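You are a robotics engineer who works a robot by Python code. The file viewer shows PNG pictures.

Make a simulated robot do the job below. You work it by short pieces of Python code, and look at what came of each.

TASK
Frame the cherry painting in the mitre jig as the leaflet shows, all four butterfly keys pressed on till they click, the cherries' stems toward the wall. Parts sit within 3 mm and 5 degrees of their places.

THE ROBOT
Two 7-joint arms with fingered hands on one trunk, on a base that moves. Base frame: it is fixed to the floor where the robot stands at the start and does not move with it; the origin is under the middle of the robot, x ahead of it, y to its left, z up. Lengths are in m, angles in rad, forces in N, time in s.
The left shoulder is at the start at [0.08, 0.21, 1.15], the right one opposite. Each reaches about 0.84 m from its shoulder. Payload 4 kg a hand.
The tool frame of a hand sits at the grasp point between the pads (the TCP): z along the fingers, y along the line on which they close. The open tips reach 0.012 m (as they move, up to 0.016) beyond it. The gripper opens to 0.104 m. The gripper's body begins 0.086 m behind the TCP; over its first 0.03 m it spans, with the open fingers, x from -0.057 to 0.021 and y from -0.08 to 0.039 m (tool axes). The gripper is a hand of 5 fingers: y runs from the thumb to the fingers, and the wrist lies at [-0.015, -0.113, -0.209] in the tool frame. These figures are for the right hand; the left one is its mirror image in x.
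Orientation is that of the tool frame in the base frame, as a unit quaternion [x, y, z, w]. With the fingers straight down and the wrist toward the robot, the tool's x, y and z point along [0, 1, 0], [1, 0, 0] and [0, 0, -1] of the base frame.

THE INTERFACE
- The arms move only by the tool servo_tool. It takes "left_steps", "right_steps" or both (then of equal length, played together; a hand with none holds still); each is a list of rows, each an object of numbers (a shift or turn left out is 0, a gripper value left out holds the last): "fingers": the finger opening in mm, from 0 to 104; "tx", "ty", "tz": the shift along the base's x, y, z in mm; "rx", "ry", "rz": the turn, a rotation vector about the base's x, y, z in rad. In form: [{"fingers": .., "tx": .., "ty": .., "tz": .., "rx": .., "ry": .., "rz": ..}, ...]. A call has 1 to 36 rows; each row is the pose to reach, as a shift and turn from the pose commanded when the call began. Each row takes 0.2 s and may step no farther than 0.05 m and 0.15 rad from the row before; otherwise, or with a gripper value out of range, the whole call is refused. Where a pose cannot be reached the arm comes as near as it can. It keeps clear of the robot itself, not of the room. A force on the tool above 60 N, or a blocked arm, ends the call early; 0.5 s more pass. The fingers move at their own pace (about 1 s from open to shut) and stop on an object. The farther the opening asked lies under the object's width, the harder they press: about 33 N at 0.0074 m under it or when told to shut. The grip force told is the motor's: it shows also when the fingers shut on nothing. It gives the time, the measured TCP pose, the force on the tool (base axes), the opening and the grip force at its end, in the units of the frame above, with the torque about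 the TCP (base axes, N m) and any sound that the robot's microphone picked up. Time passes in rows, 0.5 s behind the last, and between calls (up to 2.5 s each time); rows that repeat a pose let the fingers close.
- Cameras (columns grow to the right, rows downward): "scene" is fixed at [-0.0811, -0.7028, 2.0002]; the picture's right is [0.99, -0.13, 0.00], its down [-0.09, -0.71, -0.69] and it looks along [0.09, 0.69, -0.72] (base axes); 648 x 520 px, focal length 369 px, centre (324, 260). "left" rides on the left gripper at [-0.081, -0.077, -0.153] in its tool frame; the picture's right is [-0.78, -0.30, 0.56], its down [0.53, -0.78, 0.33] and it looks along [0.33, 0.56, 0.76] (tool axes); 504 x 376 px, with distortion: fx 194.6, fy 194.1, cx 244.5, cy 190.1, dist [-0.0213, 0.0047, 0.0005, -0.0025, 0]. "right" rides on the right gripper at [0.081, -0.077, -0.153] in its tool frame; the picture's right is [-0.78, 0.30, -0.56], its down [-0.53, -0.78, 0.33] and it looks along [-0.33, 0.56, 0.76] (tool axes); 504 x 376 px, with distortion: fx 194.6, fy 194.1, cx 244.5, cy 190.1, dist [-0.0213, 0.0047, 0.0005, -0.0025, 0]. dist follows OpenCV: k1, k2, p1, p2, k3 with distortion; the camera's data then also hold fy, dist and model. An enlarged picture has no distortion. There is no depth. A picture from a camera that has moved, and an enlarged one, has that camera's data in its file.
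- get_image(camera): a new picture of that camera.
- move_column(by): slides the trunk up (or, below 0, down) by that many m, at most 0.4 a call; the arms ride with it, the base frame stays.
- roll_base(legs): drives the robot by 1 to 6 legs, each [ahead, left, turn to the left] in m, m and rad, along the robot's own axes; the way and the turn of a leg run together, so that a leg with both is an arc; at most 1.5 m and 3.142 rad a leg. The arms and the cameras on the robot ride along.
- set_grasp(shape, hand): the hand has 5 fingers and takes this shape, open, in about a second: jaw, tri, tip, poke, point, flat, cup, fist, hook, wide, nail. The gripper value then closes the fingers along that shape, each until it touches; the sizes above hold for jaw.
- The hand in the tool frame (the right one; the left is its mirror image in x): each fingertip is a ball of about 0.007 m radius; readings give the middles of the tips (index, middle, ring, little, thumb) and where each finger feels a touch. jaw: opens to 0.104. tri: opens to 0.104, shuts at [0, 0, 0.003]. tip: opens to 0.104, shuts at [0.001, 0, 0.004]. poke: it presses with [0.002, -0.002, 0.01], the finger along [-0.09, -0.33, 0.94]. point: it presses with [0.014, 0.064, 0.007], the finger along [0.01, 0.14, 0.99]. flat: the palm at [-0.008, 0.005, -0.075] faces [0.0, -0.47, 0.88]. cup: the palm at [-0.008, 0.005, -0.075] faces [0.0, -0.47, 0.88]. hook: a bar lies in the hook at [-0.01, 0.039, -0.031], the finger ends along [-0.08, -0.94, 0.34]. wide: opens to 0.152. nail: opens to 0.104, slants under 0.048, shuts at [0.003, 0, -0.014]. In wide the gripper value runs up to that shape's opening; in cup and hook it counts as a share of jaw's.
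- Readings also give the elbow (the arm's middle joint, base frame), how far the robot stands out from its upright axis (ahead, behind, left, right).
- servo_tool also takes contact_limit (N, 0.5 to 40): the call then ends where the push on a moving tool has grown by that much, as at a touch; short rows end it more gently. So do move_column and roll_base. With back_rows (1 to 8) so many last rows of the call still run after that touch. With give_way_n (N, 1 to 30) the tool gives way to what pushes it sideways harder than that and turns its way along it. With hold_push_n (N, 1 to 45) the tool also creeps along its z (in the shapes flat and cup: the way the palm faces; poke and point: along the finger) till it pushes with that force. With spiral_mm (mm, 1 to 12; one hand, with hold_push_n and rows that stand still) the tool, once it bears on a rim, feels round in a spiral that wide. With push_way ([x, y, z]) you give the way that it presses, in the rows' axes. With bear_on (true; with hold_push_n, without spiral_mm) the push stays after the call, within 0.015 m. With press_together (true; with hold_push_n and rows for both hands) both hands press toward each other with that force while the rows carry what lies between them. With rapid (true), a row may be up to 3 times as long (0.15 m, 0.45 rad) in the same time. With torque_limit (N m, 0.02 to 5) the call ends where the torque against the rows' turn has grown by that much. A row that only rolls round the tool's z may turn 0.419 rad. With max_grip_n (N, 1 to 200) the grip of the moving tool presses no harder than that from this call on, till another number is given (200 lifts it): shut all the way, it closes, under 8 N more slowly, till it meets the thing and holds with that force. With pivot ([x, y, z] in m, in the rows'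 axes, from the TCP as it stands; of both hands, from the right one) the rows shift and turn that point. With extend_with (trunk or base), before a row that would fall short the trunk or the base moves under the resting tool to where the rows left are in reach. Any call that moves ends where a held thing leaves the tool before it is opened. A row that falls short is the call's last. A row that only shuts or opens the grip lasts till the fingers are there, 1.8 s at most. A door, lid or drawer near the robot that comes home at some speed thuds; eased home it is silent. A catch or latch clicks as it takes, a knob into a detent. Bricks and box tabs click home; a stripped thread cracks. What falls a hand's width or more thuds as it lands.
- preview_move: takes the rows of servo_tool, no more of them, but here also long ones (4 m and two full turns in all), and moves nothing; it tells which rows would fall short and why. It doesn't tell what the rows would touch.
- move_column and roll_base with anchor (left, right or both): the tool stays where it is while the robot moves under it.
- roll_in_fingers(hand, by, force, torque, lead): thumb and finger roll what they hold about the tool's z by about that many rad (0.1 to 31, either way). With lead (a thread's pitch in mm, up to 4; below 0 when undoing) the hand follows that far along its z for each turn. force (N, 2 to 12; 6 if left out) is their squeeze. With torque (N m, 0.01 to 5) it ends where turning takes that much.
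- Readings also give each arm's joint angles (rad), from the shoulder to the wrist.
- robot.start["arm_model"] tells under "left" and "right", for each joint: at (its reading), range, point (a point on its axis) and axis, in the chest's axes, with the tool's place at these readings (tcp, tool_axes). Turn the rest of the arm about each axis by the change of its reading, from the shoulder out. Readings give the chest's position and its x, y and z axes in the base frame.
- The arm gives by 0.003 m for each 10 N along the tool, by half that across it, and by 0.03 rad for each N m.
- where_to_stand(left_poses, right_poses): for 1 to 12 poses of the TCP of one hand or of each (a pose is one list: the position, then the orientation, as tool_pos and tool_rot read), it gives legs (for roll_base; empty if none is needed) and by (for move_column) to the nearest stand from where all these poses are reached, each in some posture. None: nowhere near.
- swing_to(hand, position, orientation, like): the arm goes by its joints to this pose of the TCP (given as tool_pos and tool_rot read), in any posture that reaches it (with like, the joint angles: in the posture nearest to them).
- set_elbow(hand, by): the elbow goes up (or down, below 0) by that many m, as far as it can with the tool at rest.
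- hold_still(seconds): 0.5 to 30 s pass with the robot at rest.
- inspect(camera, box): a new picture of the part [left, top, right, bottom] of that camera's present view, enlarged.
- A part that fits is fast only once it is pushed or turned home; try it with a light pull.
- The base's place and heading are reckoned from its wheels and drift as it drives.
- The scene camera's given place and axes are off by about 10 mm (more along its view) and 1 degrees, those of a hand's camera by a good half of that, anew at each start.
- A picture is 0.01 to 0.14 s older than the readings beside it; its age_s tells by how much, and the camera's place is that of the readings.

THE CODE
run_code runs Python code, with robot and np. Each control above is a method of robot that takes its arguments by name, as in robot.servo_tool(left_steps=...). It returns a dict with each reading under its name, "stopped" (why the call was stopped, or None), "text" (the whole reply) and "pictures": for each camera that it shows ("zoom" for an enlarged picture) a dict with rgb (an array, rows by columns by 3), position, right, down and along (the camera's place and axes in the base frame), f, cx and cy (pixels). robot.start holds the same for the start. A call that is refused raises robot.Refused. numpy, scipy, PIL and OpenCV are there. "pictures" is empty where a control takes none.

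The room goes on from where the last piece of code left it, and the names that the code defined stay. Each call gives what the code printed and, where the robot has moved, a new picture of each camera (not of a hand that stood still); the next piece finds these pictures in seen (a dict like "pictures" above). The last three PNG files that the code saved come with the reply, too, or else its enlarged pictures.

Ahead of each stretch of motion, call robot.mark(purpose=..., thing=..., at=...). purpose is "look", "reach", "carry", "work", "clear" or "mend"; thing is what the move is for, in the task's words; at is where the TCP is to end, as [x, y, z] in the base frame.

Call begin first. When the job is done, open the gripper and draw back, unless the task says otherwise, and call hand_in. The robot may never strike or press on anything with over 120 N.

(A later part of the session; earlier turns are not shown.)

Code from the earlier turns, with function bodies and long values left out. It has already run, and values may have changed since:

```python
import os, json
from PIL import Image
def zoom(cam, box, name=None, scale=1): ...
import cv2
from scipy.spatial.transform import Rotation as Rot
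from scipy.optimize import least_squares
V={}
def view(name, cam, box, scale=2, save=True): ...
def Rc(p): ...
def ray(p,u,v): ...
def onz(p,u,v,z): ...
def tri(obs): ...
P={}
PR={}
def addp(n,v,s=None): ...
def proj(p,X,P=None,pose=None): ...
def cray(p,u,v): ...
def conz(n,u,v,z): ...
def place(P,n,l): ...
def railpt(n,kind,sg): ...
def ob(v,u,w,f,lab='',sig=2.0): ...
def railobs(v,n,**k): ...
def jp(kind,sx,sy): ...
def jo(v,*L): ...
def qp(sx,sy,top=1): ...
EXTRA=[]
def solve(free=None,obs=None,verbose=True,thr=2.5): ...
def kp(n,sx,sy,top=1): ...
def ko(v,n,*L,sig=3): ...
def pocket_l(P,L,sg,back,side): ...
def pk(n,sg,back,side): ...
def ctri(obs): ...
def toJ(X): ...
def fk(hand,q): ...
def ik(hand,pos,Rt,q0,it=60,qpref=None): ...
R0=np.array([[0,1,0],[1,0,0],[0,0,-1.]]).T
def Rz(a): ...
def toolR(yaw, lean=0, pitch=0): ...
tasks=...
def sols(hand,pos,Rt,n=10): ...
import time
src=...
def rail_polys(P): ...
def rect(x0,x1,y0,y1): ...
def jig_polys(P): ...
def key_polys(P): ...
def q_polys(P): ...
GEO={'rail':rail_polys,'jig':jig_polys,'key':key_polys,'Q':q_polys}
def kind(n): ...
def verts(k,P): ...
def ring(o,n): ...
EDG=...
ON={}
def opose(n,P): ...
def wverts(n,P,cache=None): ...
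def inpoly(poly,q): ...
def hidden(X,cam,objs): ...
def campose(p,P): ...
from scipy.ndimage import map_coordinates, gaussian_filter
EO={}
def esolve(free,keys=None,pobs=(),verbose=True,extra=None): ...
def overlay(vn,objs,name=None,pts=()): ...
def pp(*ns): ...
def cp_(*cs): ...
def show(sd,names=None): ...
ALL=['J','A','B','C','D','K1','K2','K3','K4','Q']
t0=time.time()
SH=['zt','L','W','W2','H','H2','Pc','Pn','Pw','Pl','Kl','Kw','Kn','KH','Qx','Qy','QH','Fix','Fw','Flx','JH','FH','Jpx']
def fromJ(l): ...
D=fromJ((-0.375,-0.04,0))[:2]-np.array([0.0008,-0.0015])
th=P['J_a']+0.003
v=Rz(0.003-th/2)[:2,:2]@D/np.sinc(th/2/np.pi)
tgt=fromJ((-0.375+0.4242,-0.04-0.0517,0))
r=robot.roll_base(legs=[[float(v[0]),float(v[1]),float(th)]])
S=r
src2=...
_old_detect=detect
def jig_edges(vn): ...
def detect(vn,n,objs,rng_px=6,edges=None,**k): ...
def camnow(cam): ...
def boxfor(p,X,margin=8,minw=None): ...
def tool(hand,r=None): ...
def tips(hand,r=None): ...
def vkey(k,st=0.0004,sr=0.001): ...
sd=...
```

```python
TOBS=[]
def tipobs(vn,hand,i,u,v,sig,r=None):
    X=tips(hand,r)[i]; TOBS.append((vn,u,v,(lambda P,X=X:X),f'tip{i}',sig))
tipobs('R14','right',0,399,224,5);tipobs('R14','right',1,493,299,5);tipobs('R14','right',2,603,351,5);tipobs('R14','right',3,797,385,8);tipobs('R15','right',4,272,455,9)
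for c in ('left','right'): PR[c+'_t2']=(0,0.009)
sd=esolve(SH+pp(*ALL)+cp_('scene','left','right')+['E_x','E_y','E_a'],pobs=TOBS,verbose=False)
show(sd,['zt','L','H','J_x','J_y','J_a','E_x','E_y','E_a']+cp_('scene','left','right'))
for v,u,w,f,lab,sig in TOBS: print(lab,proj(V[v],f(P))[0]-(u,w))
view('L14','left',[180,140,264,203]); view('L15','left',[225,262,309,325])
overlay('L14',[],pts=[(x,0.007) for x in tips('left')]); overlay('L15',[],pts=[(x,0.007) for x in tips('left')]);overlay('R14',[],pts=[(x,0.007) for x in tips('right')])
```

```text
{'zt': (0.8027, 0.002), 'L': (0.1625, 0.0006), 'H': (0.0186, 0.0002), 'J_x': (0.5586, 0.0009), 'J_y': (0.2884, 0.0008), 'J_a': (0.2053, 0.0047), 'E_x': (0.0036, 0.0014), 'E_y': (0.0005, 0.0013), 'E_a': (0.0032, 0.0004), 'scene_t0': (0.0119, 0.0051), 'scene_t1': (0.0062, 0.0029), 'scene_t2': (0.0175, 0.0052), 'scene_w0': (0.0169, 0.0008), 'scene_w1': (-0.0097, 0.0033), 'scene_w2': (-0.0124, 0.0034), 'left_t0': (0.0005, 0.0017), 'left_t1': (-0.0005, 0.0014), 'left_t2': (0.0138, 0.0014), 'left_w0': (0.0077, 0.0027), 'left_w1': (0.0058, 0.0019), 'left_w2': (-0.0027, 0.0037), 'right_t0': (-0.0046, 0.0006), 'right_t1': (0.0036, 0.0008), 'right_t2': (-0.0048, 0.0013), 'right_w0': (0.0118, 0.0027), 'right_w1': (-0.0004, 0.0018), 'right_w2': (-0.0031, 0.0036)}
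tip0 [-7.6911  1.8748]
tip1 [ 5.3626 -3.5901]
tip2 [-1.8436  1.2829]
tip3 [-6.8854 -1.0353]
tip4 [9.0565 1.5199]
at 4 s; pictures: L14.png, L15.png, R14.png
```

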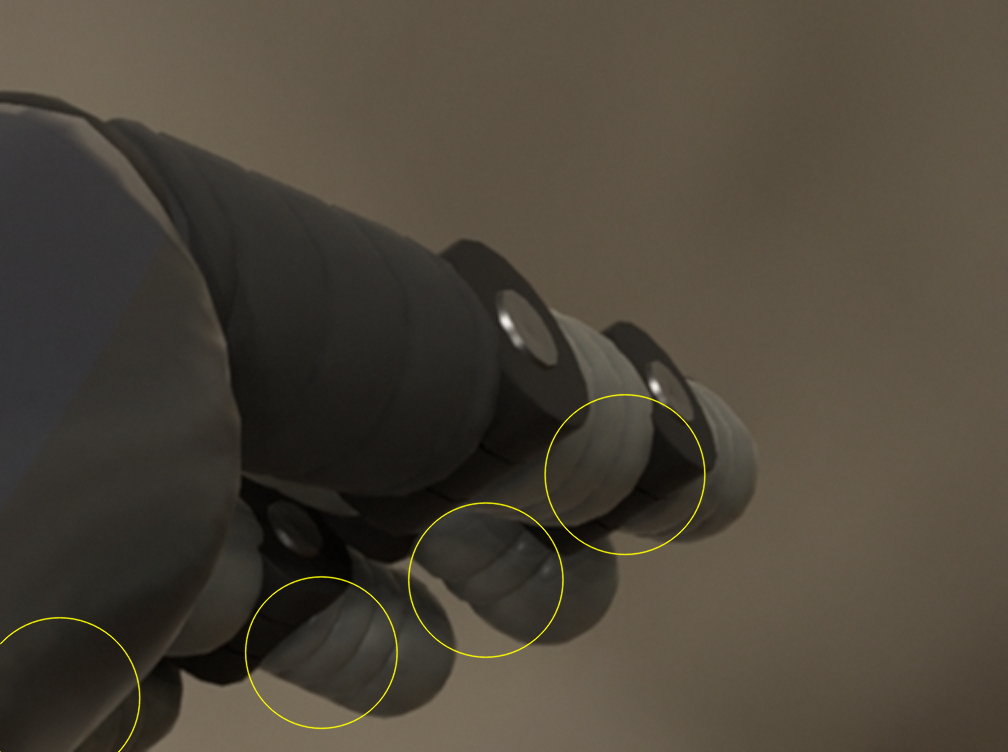

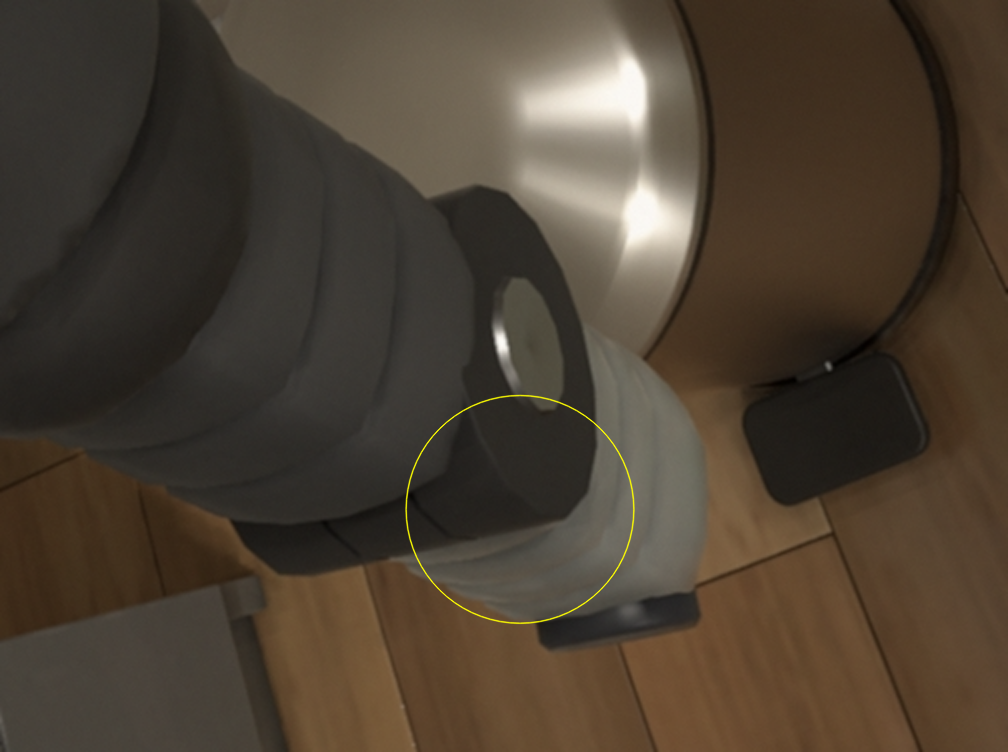

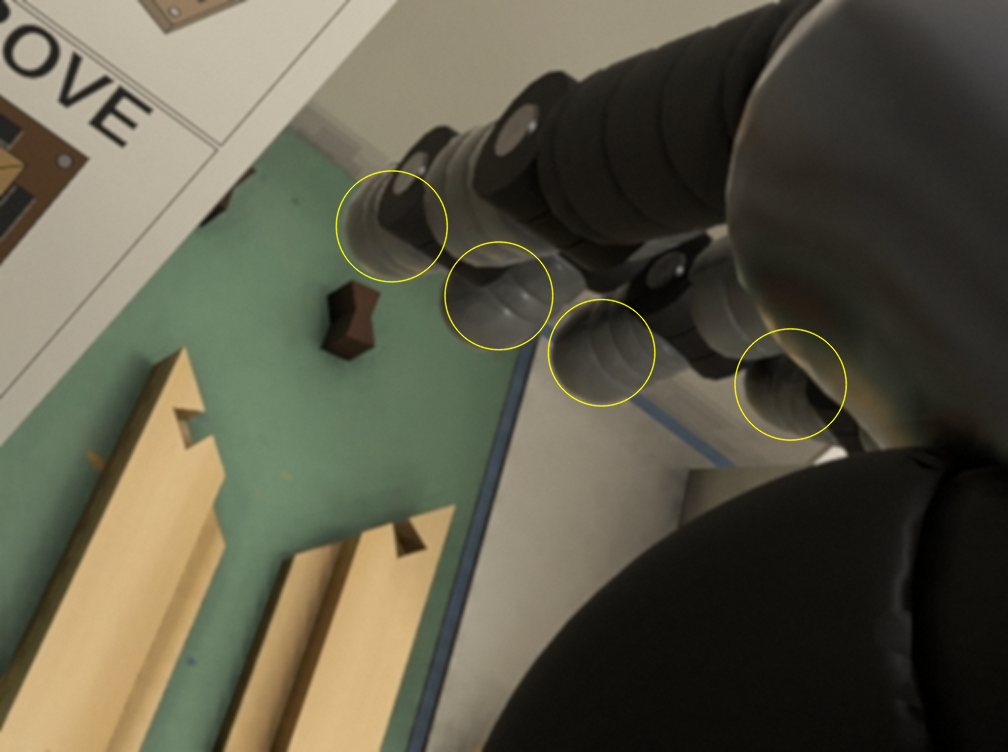

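```python
tipobs('L14','left',0,684,468,7);tipobs('L14','left',1,547,573,7);tipobs('L14','left',2,383,644,7);tipobs('L15','left',4,603,495,11)
for c in ('left','right','scene'): addp(c+'_f',0,0.005); addp(c+'_cx',0,1.5); addp(c+'_cy',0,1.5)
def proj(p,X,P=None,pose=None):
    P=P or globals()['P']
    t,R=pose or campose(p,P); q=(np.atleast_2d(X)-t)@R; c=p['cam']; k=1+P[c+'_f']; f0=369.2 if c=='scene' else 194.6
    x=q[:,0]/q[:,2]*k+P[c+'_cx']/f0; y=q[:,1]/q[:,2]*k+P[c+'_cy']/f0
    if p.get('dist') is not None:
        k1,k2,p1,p2,k3=p['dist']; r2=x*x+y*y; f=1+k1*r2+k2*r2*r2
        x,y=x*f+2*p1*x*y+p2*(r2+2*x*x), y*f+p1*(r2+2*y*y)+2*p2*x*y
    s=p.get('scale',1)
    return np.stack([(x*p['f']+p['cx']+0.5)*s-0.5,(y*p.get('fy',p['f'])+p['cy']+0.5)*s-0.5],1)
base=SH+pp(*ALL)+cp_('scene','left','right')+['E_x','E_y','E_a']
sd=esolve(base,pobs=TOBS,verbose=False)
show(sd,['zt','L','H','J_x','J_y','J_a','E_x','E_y','E_a']+cp_('scene','left','right'))
print([ (proj(V[v],f(P))[0]-(u,w)).round() for v,u,w,f,lab,sig in TOBS])
INTR=[c+k for c in ('left','right','scene') for k in ('_f','_cx','_cy')]
sd=esolve(base+INTR,pobs=TOBS,verbose=True)
show(sd,['zt','L','H','J_x','J_y','J_a','E_x','E_y','E_a']+cp_('scene','left','right')+INTR)
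print([ (proj(V[v],f(P))[0]-(u,w)).round() for v,u,w,f,lab,sig in TOBS])
```

```text
{'zt': (0.8025, 0.0018), 'L': (0.1636, 0.0005), 'H': (0.0187, 0.0002), 'J_x': (0.5567, 0.0008), 'J_y': (0.2906, 0.0007), 'J_a': (0.2011, 0.0019), 'E_x': (0.0008, 0.0005), 'E_y': (-0.0008, 0.0009), 'E_a': (0.0033, 0.0004), 'scene_t0': (0.0027, 0.0026), 'scene_t1': (0.0035, 0.0024), 'scene_t2': (0.0097, 0.0039), 'scene_w0': (0.0171, 0.0008), 'scene_w1': (-0.0071, 0.0016), 'scene_w2': (-0.0094, 0.0014), 'left_t0': (-0.0051, 0.0004), 'left_t1': (0.0006, 0.0004), 'left_t2': (0.0134, 0.0009), 'left_w0': (0.0095, 0.0015), 'left_w1': (0.0086, 0.001), 'left_w2': (0.0007, 0.0013), 'right_t0': (-0.0055, 0.0006), 'right_t1': (0.0023, 0.0004), 'right_t2': (-0.0086, 0.0011), 'right_w0': (0.0088, 0.001), 'right_w1': (0.0007, 0.0011), 'right_w2': (-0.0002, 0.0015)}
[array([-5.,  8.]), array([6., 1.]), array([-2.,  5.]), array([-11.,   2.]), array([ 27., -15.]), array([-2., -1.]), array([-6.,  0.]), array([-7.,  3.]), array([ 5., -4.])]
edges {'L1:J': (8, 0.3), 'L1:A': (13, 0.2), 'L1:B': (12, 0.3), 'L1:C': (17, 0.2), 'L1:D': (13, 0.3), 'L1:K1': (3, 0.1), 'L2:J': (18, 0.3), 'L2:C': (5, 0.4), 'L2:Q': (4, 0.4), 'L3:K4': (11, 0.6), 'R1:J': (9, 0.5), 'R1:A': (9, 0.2), 'R1:B': (7, 0.4), 'R1:C': (15, 0.3), 'R1:D': (13, 0.3), 'R1:K1': (5, 0.2), 'R2:A': (8, 0.1), 'R2:K2': (12, 0.3), 'R2:K3': (12, 0.4), 'R3:J': (1, 0.8), 'R3:A': (5, 0.2), 'R3:K1': (12, 0.4), 'R3:K2': (1, 0.3), 'S1:A': (16, 0.2), 'S1:B': (15, 0.1), 'S1:D': (9, 0.1), 'S1:K1': (12, 0.2), 'S1:K2': (12, 0.2), 'S1:K3': (12, 0.2), 'S2:J': (2, 0.9), 'S2:A': (10, 0.2), 'S2:C': (11, 0.2), 'S2:D': (16, 0.1), 'S3:J': (11, 0.6), 'S3:K4': (12, 0.2), 'S3:Q': (4, 0.3), 'S4:A': (9, 0.2), 'S4:B': (7, 0.3), 'S4:K2': (12, 0.4), 'S4:K3': (12, 0.3), 'S5:J': (5, 0.4),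 'S5:A': (8, 0.3), 'S5:K1': (12, 0.4), 'S6:K4': (12, 0.4), 'S7:J': (16, 0.9), 'S7:A': (9, 0.1), 'S7:C': (10, 0.2), 'S7:D': (15, 0.1), 'S7:K1': (9, 0.3), 'S7:K4': (3, 0.4), 'S7:Q': (3, 0.2), 'R10:J': (19, 0.4), 'R10:C': (13, 0.3), 'R10:D': (3, 0.3), 'R10:Q': (2, 0.8), 'R11:J': (8, 0.3), 'R11:A': (16, 0.1), 'R11:B': (15, 0.3), 'R11:K1': (7, 0.2), 'R11:K2': (3, 1.6), 'R11:K3': (11, 0.3), 'R12:J': (3, 0.8), 'R12:B': (1, 0.4), 'R12:C': (16, 0.2), 'R12:D': (15, 0.2), 'R13:J': (4, 0.4), 'R13:Q': (4, 0.5), 'L10:J': (8, 1.2), 'L10:Q': (4, 0.8), 'L11:K4': (11, 0.6)}
{'zt': (0.8012, 0.0018), 'L': (0.1638, 0.0005), 'H': (0.0187, 0.0002), 'J_x': (0.5571, 0.0008), 'J_y': (0.2896, 0.0008), 'J_a': (0.2011, 0.002), 'E_x': (0.0006, 0.0006), 'E_y': (-0.0013, 0.0009), 'E_a': (0.003, 0.0006), 'scene_t0': (0.0054, 0.0035), 'scene_t1': (0.0028, 0.0027), 'scene_t2': (0.0038, 0.0067), 'scene_w0': (0.0203, 0.0037), 'scene_w1': (-0.0101, 0.003), 'scene_w2': (-0.0087, 0.0014), 'left_t0': (-0.0055, 0.0005), 'left_t1': (0.0007, 0.0005), 'left_t2': (0.014, 0.0013), 'left_w0': (0.008, 0.0018), 'left_w1': (0.0084, 0.0016), 'left_w2': (0.0004, 0.0013), 'right_t0': (-0.0055, 0.0007), 'right_t1': (0.002, 0.0005), 'right_t2': (-0.0073, 0.0016), 'right_w0': (0.0095, 0.0014), 'right_w1': (0.0001, 0.0021), 'right_w2': (-0.0008, 0.0014), 'left_f': (-0.0015, 0.0026), 'left_cx': (-0.3401, 0.4904), 'left_cy': (0.3429, 0.3351), 'right_f': (-0.0008, 0.0026), 'right_cx': (-0.3456, 0.4145), 'right_cy': (-0.6059, 0.2758), 'scene_f': (-0.0005, 0.0035), 'scene_cx': (-0.2112, 0.9809), 'scene_cy': (-1.5982, 1.3418)}
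[array([-6.,  6.]), array([ 5., -0.]), array([-3.,  3.]), array([-10.,   1.]), array([22., -7.]), array([-1., -2.]), array([-5., -0.]), array([-7.,  2.]), array([ 8., -2.])]
at 4 s; pictures: none, as the robot has not moved
```

```python
for k in INTR: P[k]=0.0
sd=esolve(base,pobs=TOBS,verbose=False)
src3=r'''
from scipy.spatial.transform import Slerp
def RJ(yaw,lean=0,pitch=0): return Rz(P['J_a'])@toolR(yaw,lean,pitch)
def mkpath(p0,R0_,wps,vmax=0.04,wmax=0.125,blend=0.04,n=None,ease=True):
    # wps: list of (pos,R or None); corners are rounded, the speed eases in and out
    ps=[np.array(p0)]+[np.array(w[0],float) for w in wps]; Rs=[R0_]
    for w in wps: Rs.append(Rs[-1] if w[1] is None else w[1])
    rr=Rot.from_matrix(np.array(Rs))
    seg=[max(np.linalg.norm(ps[i+1]-ps[i])/vmax,(rr[i+1]*rr[i].inv()).magnitude()/wmax,1e-3) for i in range(len(wps))]
    T=np.r_[0,np.cumsum(seg)]; sl=Slerp(T,rr); ps=np.array(ps); tot=T[-1]
    n=n or max(2,int(np.ceil(tot+(min(2.0,1+tot/3) if ease else 0))))
    u=np.linspace(0,1,400); a=min(0.5,1.6/n); sp=np.clip(np.minimum(u,1-u)/a,0,1) if ease else np.ones_like(u); cs=np.r_[0,np.cumsum((sp[1:]+sp[:-1])/2)]; cs/=cs[-1]
    out=[]
    for k in range(1,n+1):
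        t=np.interp(k/n,u,cs)*tot; b=min(blend/vmax,t,tot-t); ts=np.clip(t+np.linspace(-b,b,9),0,tot)
        out.append((np.stack([np.interp(ts,T,ps[:,c]) for c in range(3)],1).mean(0),sl(ts).mean().as_matrix()))
    return out
def torows(path,p0,R0_,f=None):
    rows=[]
    for k,(p,R) in enumerate(path):
        d=(p-p0)*1000; w=Rot.from_matrix(R@R0_.T).as_rotvec()
        row=dict(tx=float(d[0]),ty=float(d[1]),tz=float(d[2]),rx=float(w[0]),ry=float(w[1]),rz=float(w[2]))
        if f is not None:
            v=f(k,len(path)) if callable(f) else f
            if v is not None: row['fingers']=float(v)
        rows.append(row)
    return rows
def rows_to(hand,wps,f=None,**k):
    p0,R0_=tool(hand); return torows(mkpath(p0,R0_,wps,**k),p0,R0_,f)
def brief(hand,r=None):
    r=r or S; t,R=tool(hand,r)
    e=Rot.from_matrix(R0.T@np.eye(3)).as_matrix(); Rl=Rz(-P['J_a'])@R; yaw=np.degrees(np.arctan2(Rl[1,1],Rl[0,1]))
    print(hand,'stop:',r['stopped'],'| J',toJ(t),'yaw %.2f'%yaw,'z',Rl[:,2].round(3),'F',r[hand+'_ft_force'],'M',r[hand+'_moment'],'w',r[hand+'_grip_width'],'gf',r[hand+'_finger_force'],'t',r['time_s'])
    known=('time_s','left_','right_','trunk travel','robot x','stands out','chest')
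    for l in r['text'].split('\n'):
        if (not l.startswith(known)) or ('touch' in l) or (l.startswith(hand) and ('fingertips' in l or 'joint' in l or 'elbow' in l)): print('   ',l)
def servo(hand,rows,**k):
    global S
    S=robot.servo_tool(**{hand+'_steps':rows},**k); brief(hand); return S
def mark(p,t,X): robot.mark(purpose=p,thing=t,at=[float(x) for x in X])
def chestJ(): return toJ(S['chest position'])
'''
exec(src3)
def railgrip(n,along=0.0):
    t,R=opose(n,P); return t+R@np.array([along,P['W']/2,0]), np.degrees(P[n+'_a']-P['J_a'])
gD,aD=railgrip('D'); print(toJ(gD),aD,chestJ())
mark('reach','first frame rail',gD+[0,0,0.02])
S=robot.set_grasp(shape='tri',hand='right'); brief('right')
rr=rows_to('right',[(gD+[0,0,0.075],RJ(aD-90))],f=50)
print(len(rr),robot.preview_move(right_steps=rr)['text'])
for yaw,pitch,z in [(-45,0,0.13),(-45,0,0.10),(-45,10,0.13),(-45,-10,0.13)]:
    s=sols('left',np.array([-0.05,0.25,z])-chestJ(),toolR(yaw,0,pitch),8)
    print(yaw,pitch,z,toolR(yaw,0,pitch)[:,2],len(s),[(round(a[0],2),a[1].round(2)) for a in s[:2]])
    rl=rows_to('left',[(fromJ((-0.05,0.25,z)),RJ(yaw,0,pitch))])
    print(len(rl),robot.preview_move(left_steps=rl)['text'])
```

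```text
[-0.0082 -0.2418  0.    ] 185.01214240537738 [-0.3754 -0.0443  0.4065]
right stop: None | J [ 0.0455 -0.0956  0.2944] yaw 0.25 z [-0.003 -0.003 -1.   ] F [0.2, -0.3, 0.2] M [-0.04, 0.04, 0.0] w 0.1021 gf 0.0 t 4.5
    right_fingertips: [[0.0078, 0.0578, 0.0032], [-0.0084, 0.0587, 0.0041], [-0.026, -0.0071, -0.0531], [-0.0379, -0.0091, -0.0559], [0.0001, -0.0598, 0.0018]]
    right_joint angles: [-1.07, 1.044, 0.581, 2.016, -0.963, -2.014, -0.26]
    right_elbow: [0.3768, 0.2243, 1.0422]
16 every row is in reach
right fingertips at the last pose, as now bent (base frame): [[0.572, 0.104, 0.876], [0.588, 0.11, 0.875], [0.623, 0.051, 0.932], [0.635, 0.053, 0.935], [0.614, -0.007, 0.877]]
-45 0 0.13 [ 0.  0. -1.] 8 [(np.float64(0.06), array([ 1.59,  0.39, -0.94,  2.11,  1.06, -1.94, -0.83])), (np.float64(0.04), array([ 1.54,  0.37, -0.88,  2.11,  1.04, -1.97, -0.85]))]
10 every row is in reach
left fingertips at the last pose, as now bent (base frame): [[0.501, 0.487, 0.931], [0.511, 0.501, 0.93], [0.522, 0.514, 0.934], [0.527, 0.528, 0.953], [0.407, 0.556, 0.932]]
-45 0 0.1 [ 0.  0. -1.] 8 [(np.float64(0.11), array([ 1.76,  0.32, -1.12,  2.07,  0.99, -1.88, -0.94])), (np.float64(0.05), array([ 1.82,  1.46, -1.94,  2.07,  1.69, -0.76, -0.69]))]
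11 every row is in reach
left fingertips at the last pose, as now bent (base frame): [[0.501, 0.487, 0.901], [0.511, 0.501, 0.9], [0.522, 0.514, 0.904], [0.527, 0.528, 0.923], [0.407, 0.556, 0.902]]
-45 10 0.13 [-0.1228  0.1228 -0.9848] 8 [(np.float64(0.19), array([ 1.68,  0.82, -1.36,  2.11,  1.22, -1.67, -0.52])), (np.float64(0.07), array([ 1.52,  0.55, -1.07,  2.11,  1.03, -1.93, -0.65]))]
10 every row is in reach
left fingertips at the last pose, as now bent (base frame): [[0.5, 0.488, 0.921], [0.51, 0.501, 0.92], [0.521, 0.515, 0.924], [0.529, 0.527, 0.943], [0.407, 0.556, 0.942]]
-45 -10 0.13 [ 0.1228 -0.1228 -0.9848] 8 [(np.float64(0.05), array([ 1.81,  0.33, -1.03,  2.07,  1.2 , -1.88, -0.96])), (np.float64(0.05), array([ 1.62,  0.25, -0.78,  2.08,  1.14, -1.96, -1.  ]))]
10 every row is in reach
left fingertips at the last pose, as now bent (base frame): [[0.501, 0.487, 0.942], [0.511, 0.501, 0.941], [0.521, 0.515, 0.945], [0.524, 0.531, 0.963], [0.408, 0.556, 0.922]]
at 5 s; pictures: scene
```

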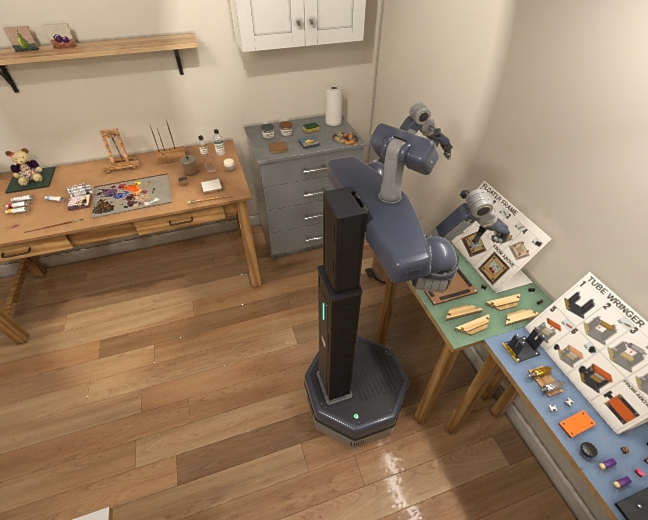

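```python
gD,aD=railgrip('D')
mark('reach','first frame rail',gD+[0,0,0.02])
S=robot.set_grasp(shape='tri',hand='left')
N=17
rr=rows_to('right',[(gD+[0,0,0.055],RJ(aD-90))],f=lambda k,n:102-(102-44)*min(1,(k+1)/10),n=N)
rl=rows_to('left',[(fromJ((-0.05,0.25,0.115)),RJ(-45))],f=lambda k,n:102-(102-30)*min(1,(k+1)/10),n=N)
print(robot.preview_move(left_steps=rl,right_steps=rr)['text'])
S=robot.servo_tool(left_steps=rl,right_steps=rr); brief('right'); brief('left'); print(chestJ())
```

```text
every row is in reach
left fingertips at the last pose, as now bent (base frame): [[0.5, 0.485, 0.916], [0.51, 0.499, 0.915], [0.464, 0.549, 0.972], [0.469, 0.56, 0.975], [0.406, 0.557, 0.917]]
right fingertips at the last pose, as now bent (base frame): [[0.572, 0.104, 0.856], [0.588, 0.11, 0.855], [0.623, 0.051, 0.915], [0.633, 0.053, 0.921], [0.614, -0.007, 0.857]]
right stop: None | J [-0.0083 -0.2431  0.058 ] yaw 94.80 z [ 0.002 -0.002 -1.   ] F [0.2, 0.1, -0.1] M [0.03, 0.03, 0.0] w 0.044 gf 0.0 t 10.0
    right_fingertips: [[0.0081, 0.0273, 0.0038], [-0.0086, 0.029, 0.004], [-0.025, -0.0068, -0.0547], [-0.0378, -0.0089, -0.0615], [-0.0001, -0.0302, 0.0025]]
    right_joint angles: [-0.62, 1.246, 1.831, 1.74, -1.005, -1.998, -2.824]
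    right_elbow: [0.4926, 0.2073, 1.1198]
    left joints allow a turn about the tool's z of: [3.142, -2.443]
    right joints allow a turn about the tool's z of: [1.745, -0.175]
left stop: None | J [-0.0511  0.2496  0.1174] yaw -45.06 z [ 0.001 -0.002 -1.   ] F [-0.7, -1.1, -0.2] M [0.0, -0.03, 0.01] w 0.0302 gf 0.2 t 10.0
    left_fingertips: [[-0.0087, 0.0218, 0.004], [0.0088, 0.0216, 0.0039], [0.0253, -0.0069, -0.0552], [0.0356, -0.008, -0.0619], [0.0002, -0.0222, 0.0031]]
    left_joint angles: [1.857, 0.539, -1.311, 2.11, 1.175, -1.737, -0.782]
    left_elbow: [0.1413, 0.5178, 0.9529]
    left joints allow a turn about the tool's z of: [3.142, -2.443]
    right joints allow a turn about the tool's z of: [1.745, -0.175]
[-0.3768 -0.0451  0.4066]
at 10 s; pictures: scene, right, left
```

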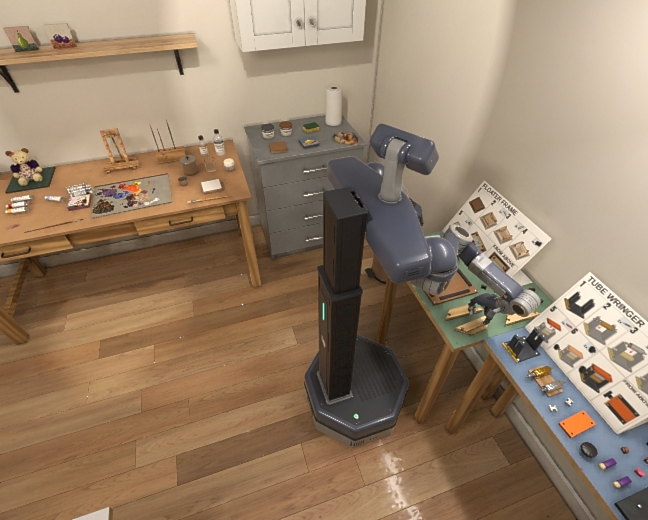

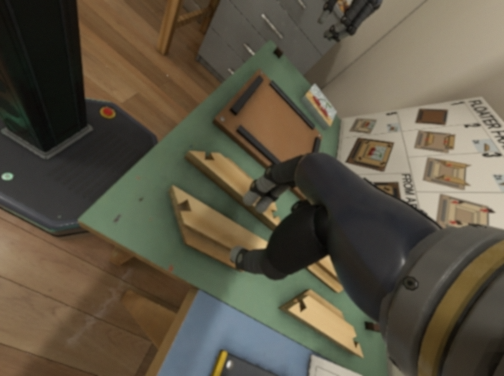

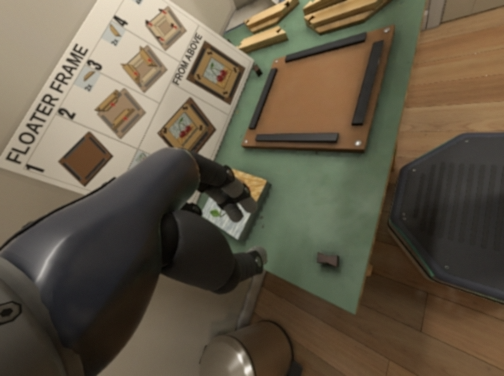

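```python
view('R20','right',[160,140,310,275],save=False); view('R21','right',[205,60,350,180],save=False); view('R22','right',[270,275,380,360],save=False)
view('L20','left',[235,20,405,160],save=False); view('L21','left',[235,0,395,70],save=False); view('L22','left',[286,228,370,291],save=False)
view('R23','right',[215,165,299,228]); view('R24','right',[205,230,289,293])
for k,st in (('vR2',0.0007),('vL2',0.0007)): vkey(k,st,0.002)
for vn in ['R20','R21','R22','R23','R24']: V[vn]['vkey']=None
def handmask(hand,r=None):
    t,R=tool(hand,r); tp=np.array((r or S)[hand+'_fingertips']); sg=1 if hand=='right' else -1
    C=[]
    for i in range(4):
        b=np.array([sg*(0.008-0.018*i),0.03,-0.08]); mid=(b+tp[i])/2+[0,0.012,0]
        for a,c in ((tp[i],mid),(mid,b)): C+=[(a+(c-a)*u,0.0095) for u in np.linspace(0,1,6)]
    b=np.array([0,-0.045,-0.095]); mid=tp[4]+[0,-0.012,-0.03]
    C+=[(tp[4]+(mid-tp[4])*u,0.0095+0.002*u) for u in np.linspace(0,1,5)]+[(mid+(b-mid)*u,0.013+0.006*u) for u in np.linspace(0,1,7)]
    for x in (0,-0.035):
        C+=[(np.array([sg*x,0.02-0.1*u,-0.085-0.08*u]),0.022+0.012*u) for u in np.linspace(0,1,6)]
    cs=np.array([c for c,_ in C])@R.T+t; rs=np.array([q for _,q in C])
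    def m(Y,cam):
        d=Y-cam; L=np.linalg.norm(d,axis=1); d=d/L[:,None]; c=cs-cam; pr=d@c.T
        return ((np.sum(c*c,1)[None]-pr**2<rs[None]**2)&(pr<L[:,None]+0.005)&(pr>0)).any(1)
    m.spheres=list(zip(cs,rs)); return m
def bothmask():
    a,b=handmask('right'),handmask('left'); return lambda Y,c:a(Y,c)|b(Y,c)
mk=bothmask()
for vn in ['R20','R21','R22']: V[vn]['vkey']='vR2'
for vn in ['L20','L21','L22']: V[vn]['vkey']='vL2'
for it,rp in enumerate((12,4)):
    for vn in ['R20','R21','R22','L20','L21','L22']:
        for n in ALL: detect(vn,n,ALL,rp,mask=mk)
    sd=esolve(base+cp_('vR2','vL2'),pobs=TOBS,verbose=it)
show(sd)
print([ (proj(V[v],f(P))[0]-(u,w)).round() for v,u,w,f,lab,sig in TOBS])
overlay('R20',ALL,pts=[(x,0.007) for x in tips('right')]); overlay('L20',ALL); overlay('R23',[],pts=[(x,0.007) for x in tips('right')])
os.remove('R24.png')
```

```text
edges {'L1:J': (8, 0.2), 'L1:A': (13, 0.3), 'L1:B': (12, 0.4), 'L1:C': (17, 0.2), 'L1:D': (13, 0.2), 'L1:K1': (3, 0.1), 'L2:J': (18, 0.5), 'L2:C': (5, 0.3), 'L2:Q': (4, 0.4), 'L3:K4': (11, 0.6), 'R1:J': (9, 0.5), 'R1:A': (9, 0.1), 'R1:B': (7, 0.6), 'R1:C': (15, 0.3), 'R1:D': (13, 0.4), 'R1:K1': (5, 0.2), 'R2:A': (8, 0.1), 'R2:K2': (12, 0.2), 'R2:K3': (12, 0.4), 'R3:J': (1, 0.9), 'R3:A': (5, 0.2), 'R3:K1': (12, 0.4), 'R3:K2': (1, 0.3), 'S1:A': (16, 0.2), 'S1:B': (15, 0.1), 'S1:D': (9, 0.1), 'S1:K1': (12, 0.2), 'S1:K2': (12, 0.2), 'S1:K3': (12, 0.2), 'S2:J': (2, 0.9), 'S2:A': (10, 0.1), 'S2:C': (11, 0.2), 'S2:D': (16, 0.1), 'S3:J': (11, 0.4), 'S3:K4': (12, 0.2), 'S3:Q': (4, 0.4), 'S4:A': (9, 0.1), 'S4:B': (7, 0.4), 'S4:K2': (12, 0.4), 'S4:K3': (12, 0.5), 'S5:J': (5, 0.7), 'S5:A': (8, 0.2), 'S5:K1': (12, 0.4), 'S6:K4': (12, 0.4), 'S7:J': (16, 0.6), 'S7:A': (9, 0.1), 'S7:C': (10, 0.3), 'S7:D': (15, 0.2), 'S7:K1':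 (9, 0.3), 'S7:K4': (3, 0.4), 'S7:Q': (3, 0.1), 'R10:J': (19, 0.5), 'R10:C': (13, 0.3), 'R10:D': (3, 0.2), 'R10:Q': (2, 1.0), 'R11:J': (8, 0.4), 'R11:A': (16, 0.1), 'R11:B': (15, 0.3), 'R11:K1': (7, 0.2), 'R11:K2': (3, 1.7), 'R11:K3': (11, 0.3), 'R12:J': (3, 0.3), 'R12:B': (1, 0.4), 'R12:C': (16, 0.2), 'R12:D': (15, 0.4), 'R13:J': (4, 0.3), 'R13:Q': (4, 0.8), 'L10:J': (8, 1.0), 'L10:Q': (4, 1.2), 'L11:K4': (11, 0.7), 'R20:J': (4, 1.4), 'R20:C': (13, 0.1), 'R20:D': (10, 0.1), 'R21:J': (16, 0.7), 'R21:C': (8, 0.1), 'R21:Q': (4, 0.4), 'R22:B': (14, 0.2), 'R22:K3': (6, 0.3), 'L20:J': (19, 0.3), 'L20:A': (8, 0.4), 'L20:B': (4, 0.3), 'L20:C': (2, 0.3), 'L20:K1': (6, 0.3), 'L21:J': (12, 0.2), 'L21:A': (8, 0.4), 'L21:B': (10, 0.3), 'L21:C': (10, 0.2), 'L21:D': (5, 0.3), 'L21:K1': (6, 0.1), 'L22:K4': (13, 0.9)}
{'zt': (0.8009, 0.0009), 'L': (0.164, 0.0002), 'W': (0.0299, 0.0001), 'W2': (0.0439, 0.0001), 'H': (0.0188, 0.0001), 'H2': (0.0078, 0.0001), 'Pc': (0.0253, 0.0001), 'Pn': (0.0037, 0.0001), 'Pw': (0.0068, 0.0001), 'Pl': (0.0111, 0.0001), 'Kl': (0.0108, 0.0), 'Kw': (0.0063, 0.0), 'Kn': (0.0033, 0.0), 'KH': (0.0154, 0.0001), 'Qx': (0.0509, 0.0001), 'Qy': (0.0509, 0.0001), 'QH': (0.0185, 0.0002), 'Fix': (0.0832, 0.0001), 'Fw': (0.0136, 0.0001), 'Flx': (0.07, 0.0001), 'JH': (0.0113, 0.0001), 'FH': (0.0183, 0.0002), 'Jpx': (0.1045, 0.0001), 'J_x': (0.5577, 0.0004), 'J_y': (0.29, 0.0004), 'J_a': (0.2032, 0.0013), 'A_x': (0.7643, 0.0005), 'A_y': (0.1595, 0.0005), 'A_a': (3.3034, 0.0015), 'B_x': (0.7954, 0.0006), 'B_y': (0.0507, 0.0006), 'B_a': (0.1857, 0.0015), 'C_x': (0.5767, 0.0005), 'C_y': (0.1001, 0.0005), 'C_a': (0.1579, 0.0016), 'D_x': (0.5943, 0.0005), 'D_y': (0.0653, 0.0005), 'D_a': (3.4317, 0.0016), 'K1_x': (0.7168, 0.0005), 'K1_y': (0.2324, 0.0004), 'K1_a': (-0.6311, 0.0058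), 'K2_x': (0.9105, 0.0007), 'K2_y': (0.1939, 0.0006), 'K2_a': (0.0088, 0.0059), 'K3_x': (0.9103, 0.0007), 'K3_y': (0.1284, 0.0006), 'K3_a': (0.4301, 0.0045), 'K4_x': (0.4128, 0.0004), 'K4_y': (0.5151, 0.0005), 'K4_a': (0.3948, 0.0036), 'Q_x': (0.587, 0.0004), 'Q_y': (0.5118, 0.0004), 'Q_a': (1.6257, 0.0022), 'scene_t0': (0.0041, 0.002), 'scene_t1': (0.0047, 0.0013), 'scene_t2': (0.0062, 0.0017), 'scene_w0': (0.0168, 0.0006), 'scene_w1': (-0.0081, 0.0011), 'scene_w2': (-0.0106, 0.001), 'left_t0': (-0.0047, 0.0004), 'left_t1': (0.0003, 0.0003), 'left_t2': (0.0139, 0.0006), 'left_w0': (0.0085, 0.0011), 'left_w1': (0.0073, 0.0009), 'left_w2': (-0.0006, 0.0009), 'right_t0': (-0.005, 0.0005), 'right_t1': (0.0022, 0.0003), 'right_t2': (-0.0075, 0.0006), 'right_w0': (0.0097, 0.0008), 'right_w1': (0.0004, 0.0009), 'right_w2': (-0.0018, 0.0009), 'E_x': (0.0009, 0.0004), 'E_y': (-0.0015, 0.0004), 'E_a': (0.0031, 0.0004), 'vR2_t0': (-0.0007, 0.0006), 'vR2_t1': (0.0006, 0.0008), 'vR2_t2': (-0.0004, 0.0003), 'vR2_w0': (0.0002, 0.0009), 'vR2_w1': (0.0007, 0.0008), 'vR2_w2': (-0.0003, 0.0004), 'vL2_t0': (-0.0002, 0.0005), 'vL2_t1': (-0.0004, 0.0004), 'vL2_t2': (-0.0003, 0.0004), 'vL2_w0': (0.0005, 0.0009), 'vL2_w1': (-0.0028, 0.0009), 'vL2_w2': (0.0003, 0.0004)}
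[array([-7., 11.]), array([5., 4.]), array([-4.,  8.]), array([-11.,   5.]), array([18., -3.]), array([-4., -1.]), array([-8.,  0.]), array([-9.,  2.]), array([1., 2.])]
at 10 s; pictures: R20.png, L20.png, R23.png
```

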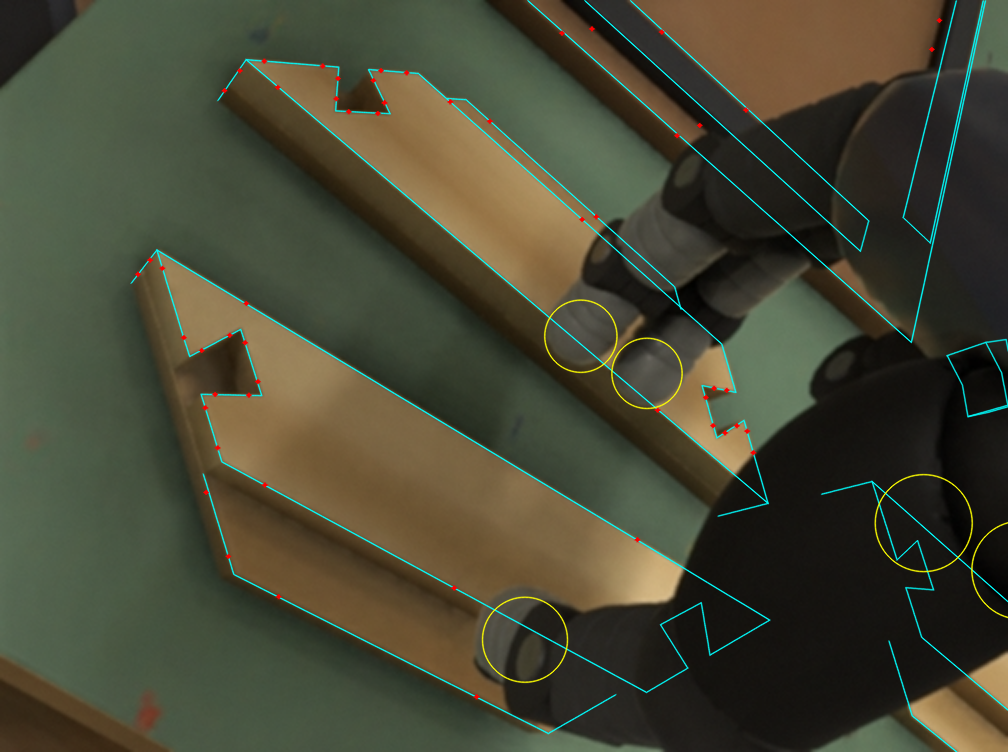

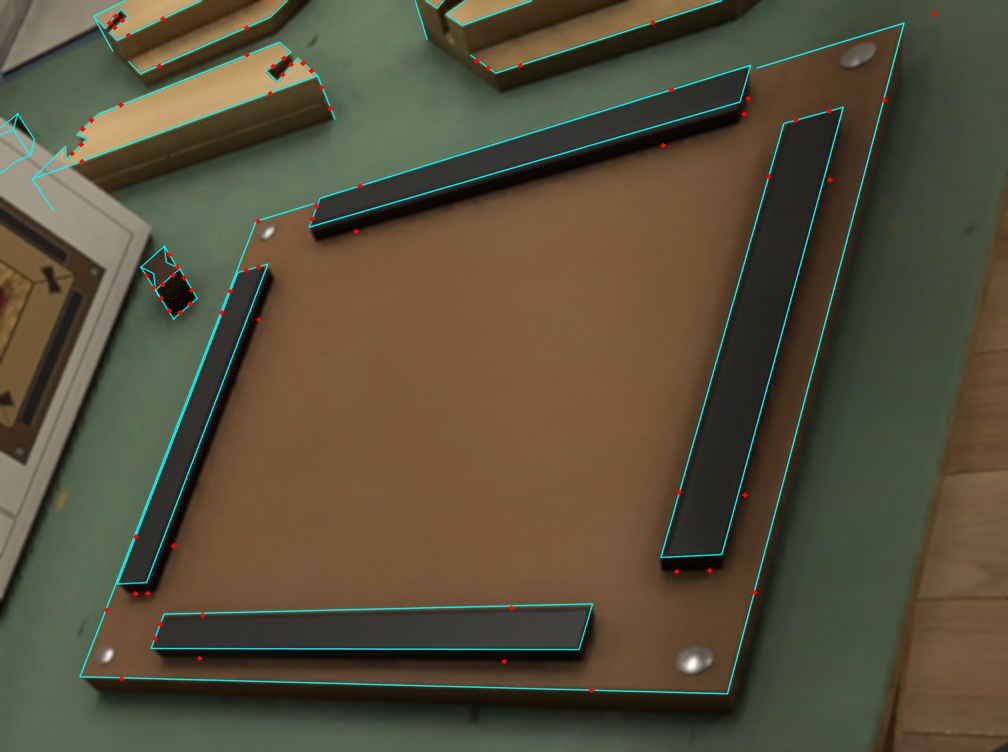

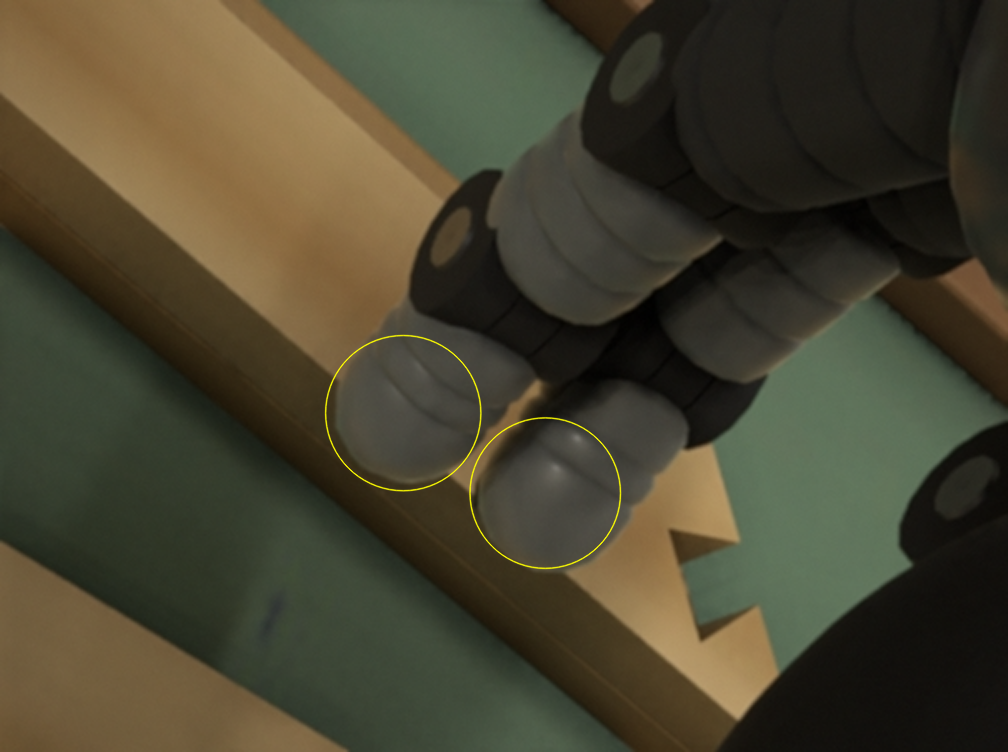

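```python
gD,aD=railgrip('D')
mark('reach','first frame rail',gD+[0,0,0.0185])
rows=rows_to('right',[(gD+[0,0,0.0185],RJ(aD-90,0,-1.5))],vmax=0.012)
servo('right',rows,contact_limit=4)
print('target',toJ(gD),aD-90,'tips z',tips('right')[:,2]-P['zt'])
```

```text
right stop: None | J [-0.0088 -0.2432  0.0187] yaw 95.15 z [-0.01   0.031 -0.999] F [0.2, -0.4, 1.3] M [-0.01, 0.02, 0.01] w 0.044 gf 0.0 t 12.1
    right_fingertips: [[0.0081, 0.0273, 0.0038], [-0.0086, 0.029, 0.004], [-0.025, -0.0068, -0.0547], [-0.0378, -0.0089, -0.0615], [-0.0001, -0.0302, 0.0025]]
    right_touch: [-, -, -, -, [-0.0002, -0.0286, 0.0096]]
    right_joint angles: [-0.559, 1.225, 1.946, 1.634, -1.002, -1.895, -2.864]
    right_elbow: [0.5067, 0.1913, 1.1142]
    right joints allow a turn about the tool's z of: [2.443, -0.175]
target [-0.0082 -0.2424  0.    ] 94.979792930412 tips z [0.0159 0.0156 0.073  0.0796 0.0153]
at 12 s; pictures: scene, right
```

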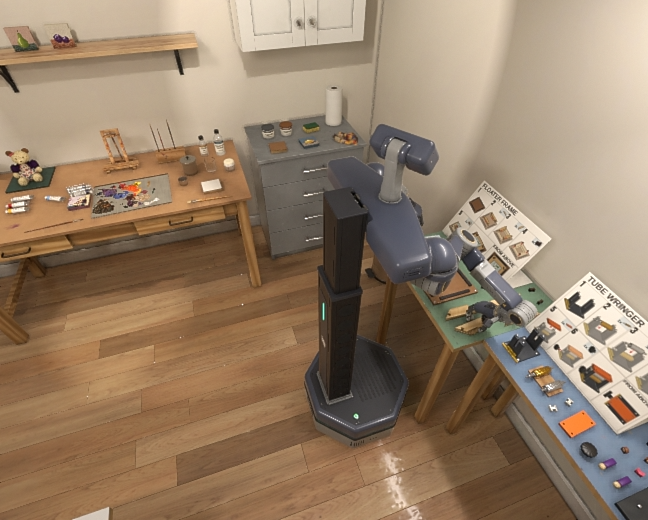

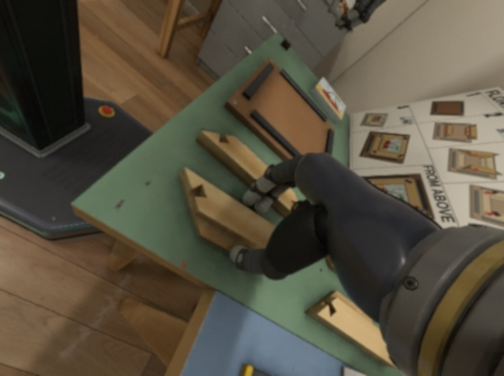

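```python
servo('right',[dict(fingers=20,tz=0.4)],max_grip_n=12)
print('tips z',tips('right')[:,2]-P['zt'])
view('T','right',[170,150,300,280]); overlay('T',ALL,pts=[(x,0.007) for x in tips('right')])
```

```text
right stop: None | J [-0.0089 -0.242   0.0189] yaw 94.92 z [-0.006  0.026 -1.   ] F [-0.5, -0.7, 2.1] M [-0.09, 0.0, -0.04] w 0.0321 gf 12.5 t 13.2
    right_fingertips: [[0.008, 0.0227, 0.0036], [-0.008, 0.0234, 0.0041], [-0.0245, -0.0073, -0.0607], [-0.0343, -0.0078, -0.067], [-0.0003, -0.0239, 0.0029]]
    right_touch: [[0.008, 0.0173, 0.0033], [-0.0074, 0.0169, 0.0037], -, -, [-0.0044, -0.0265, 0.0113]]
    right_joint angles: [-0.562, 1.225, 1.944, 1.639, -1.002, -1.895, -2.864]
    right_elbow: [0.5081, 0.1908, 1.1134]
    right joints allow a turn about the tool's z of: [2.443, -0.175]
tips z [0.016  0.0154 0.0793 0.0856 0.0154]
at 13 s; pictures: scene, right, T.png
```

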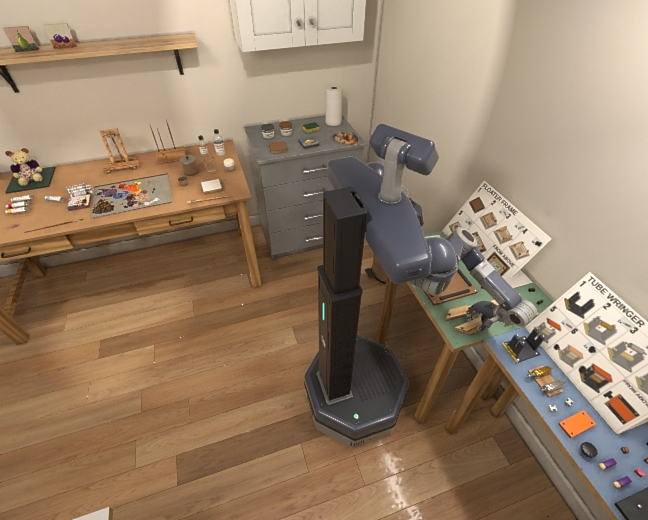

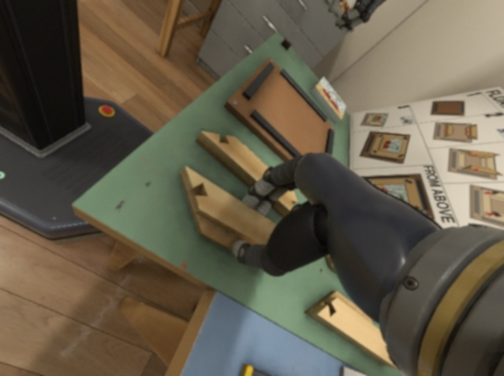

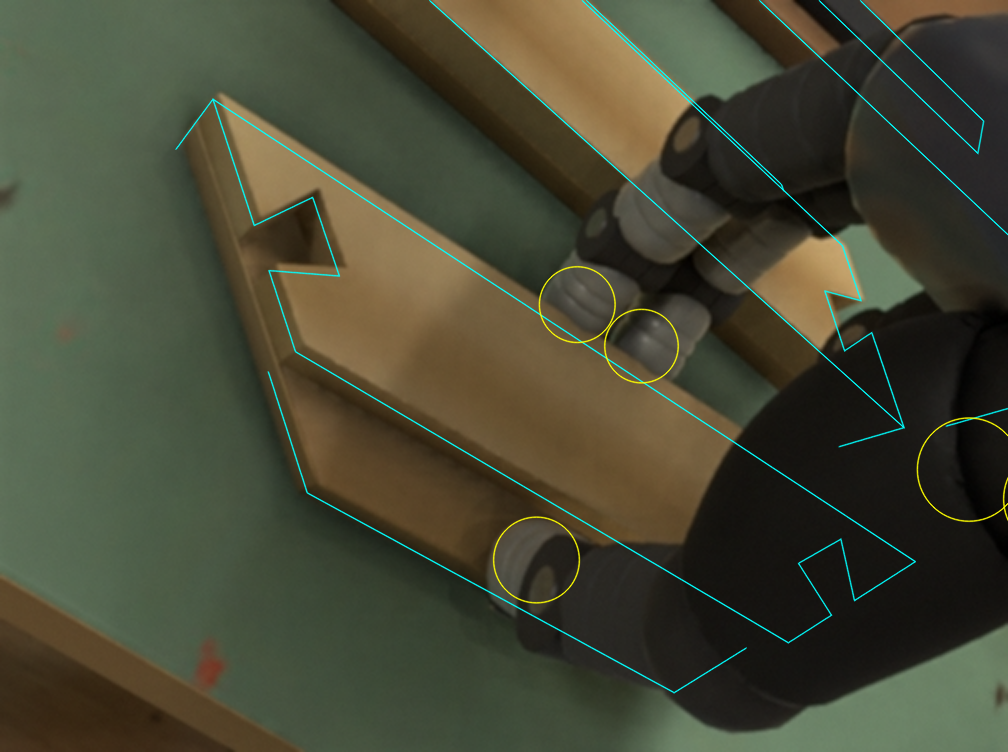

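```python
t,R=tool('right'); tg=t.copy(); tg[2]=P['zt']+0.0199
mark('mend','first frame rail',tg)
row=torows([(tg,RJ(aD-90,0,-0.5))],t,R)[0]
rows=[dict(fingers=37),dict(row,fingers=37),dict(row,fingers=37),dict(row,fingers=20)]
servo('right',rows,max_grip_n=12)
print('tips z',tips('right')[:,2]-P['zt'])
```

```text
right stop: None | J [-0.0086 -0.242   0.0194] yaw 95.15 z [-0.003  0.016 -1.   ] F [0.5, 0.3, 1.3] M [-0.02, -0.04, -0.03] w 0.0321 gf 12.7 t 15.0
    right_fingertips: [[0.0075, 0.0239, 0.0037], [-0.0081, 0.0242, 0.0034], [-0.0252, -0.0071, -0.0556], [-0.0359, -0.0085, -0.061], [-0.0003, -0.0239, 0.0029]]
    right_touch: [[0.0083, 0.0178, 0.0038], [-0.0087, 0.0181, 0.0038], -, -, [-0.0064, -0.0262, 0.01]]
    right_joint angles: [-0.572, 1.227, 1.943, 1.648, -0.998, -1.888, -2.862]
    right_elbow: [0.5049, 0.1946, 1.1142]
    right joints allow a turn about the tool's z of: [2.443, -0.349]
tips z [0.0161 0.0164 0.0749 0.0802 0.0162]
at 15 s; pictures: scene
```

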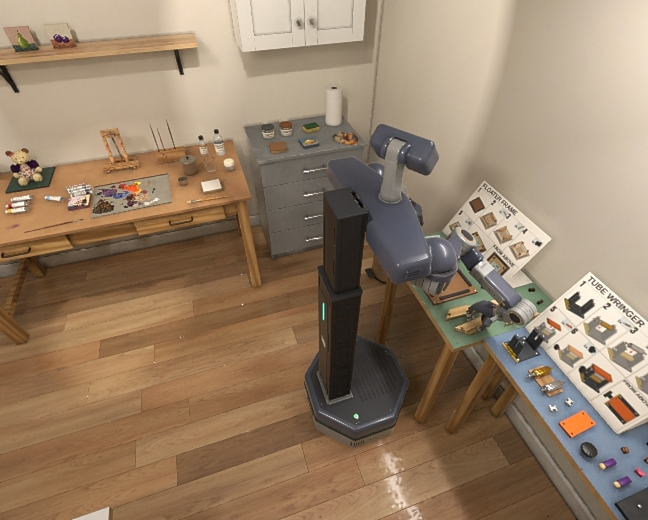

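```python
ps=camnow('scene'); th=tips('right')[4]
view('T1','scene',boxfor(ps,[th],minw=30),1.6); 
pr=camnow('right'); view('T2','right',boxfor(pr,[th],minw=50))
addp('D1_x',P['D_x']);addp('D1_y',P['D_y']);addp('D1_a',P['D_a']);addp('D1_z',0,0.002);addp('D1_rx',0,0.05);addp('D1_ry',0,0.05)
view('T','right',[170,150,300,280],save=False); view('T3','scene',boxfor(ps,wverts('D1',P)),1.6,save=False)
mk=bothmask()
for rp in (10,4):
    for vn in ('T','T3'): detect(vn,'D1',['D1','C'],rp,mask=mk)
    V['T']['vkey']='vR2'
    sd=esolve(pp('D1'),keys=[('T','D1'),('T3','D1')],extra=[])
show(sd)
t,R=tool('right'); print(((wverts('D1',P)-t)@R)[[0,1,6,7,27,28,30,31]])
overlay('T',['D1']); EO.pop(('T','D1'));EO.pop(('T3','D1'))
```

```text
edges {'T:D1': (10, 0.4), 'T3:D1': (10, 1.6)}
edges {'T:D1': (10, 0.4), 'T3:D1': (10, 1.5)}
{'D1_x': (0.5921, 0.0004), 'D1_y': (0.0665, 0.0005), 'D1_a': (3.4572, 0.006), 'D1_z': (-0.0001, 0.0007), 'D1_rx': (0.0034, 0.0124), 'D1_ry': (-0.0036, 0.0102)}
[[-0.0807  0.0182  0.0012]
 [ 0.0833  0.0146  0.0008]
 [ 0.0527 -0.0146  0.0003]
 [-0.0515 -0.0123  0.0005]
 [ 0.0384 -0.0286  0.0111]
 [-0.0377 -0.0269  0.0112]
 [-0.0807  0.0179  0.02  ]
 [ 0.0833  0.0142  0.0196]]
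at 15 s; pictures: T1.png, T2.png, T.png
```

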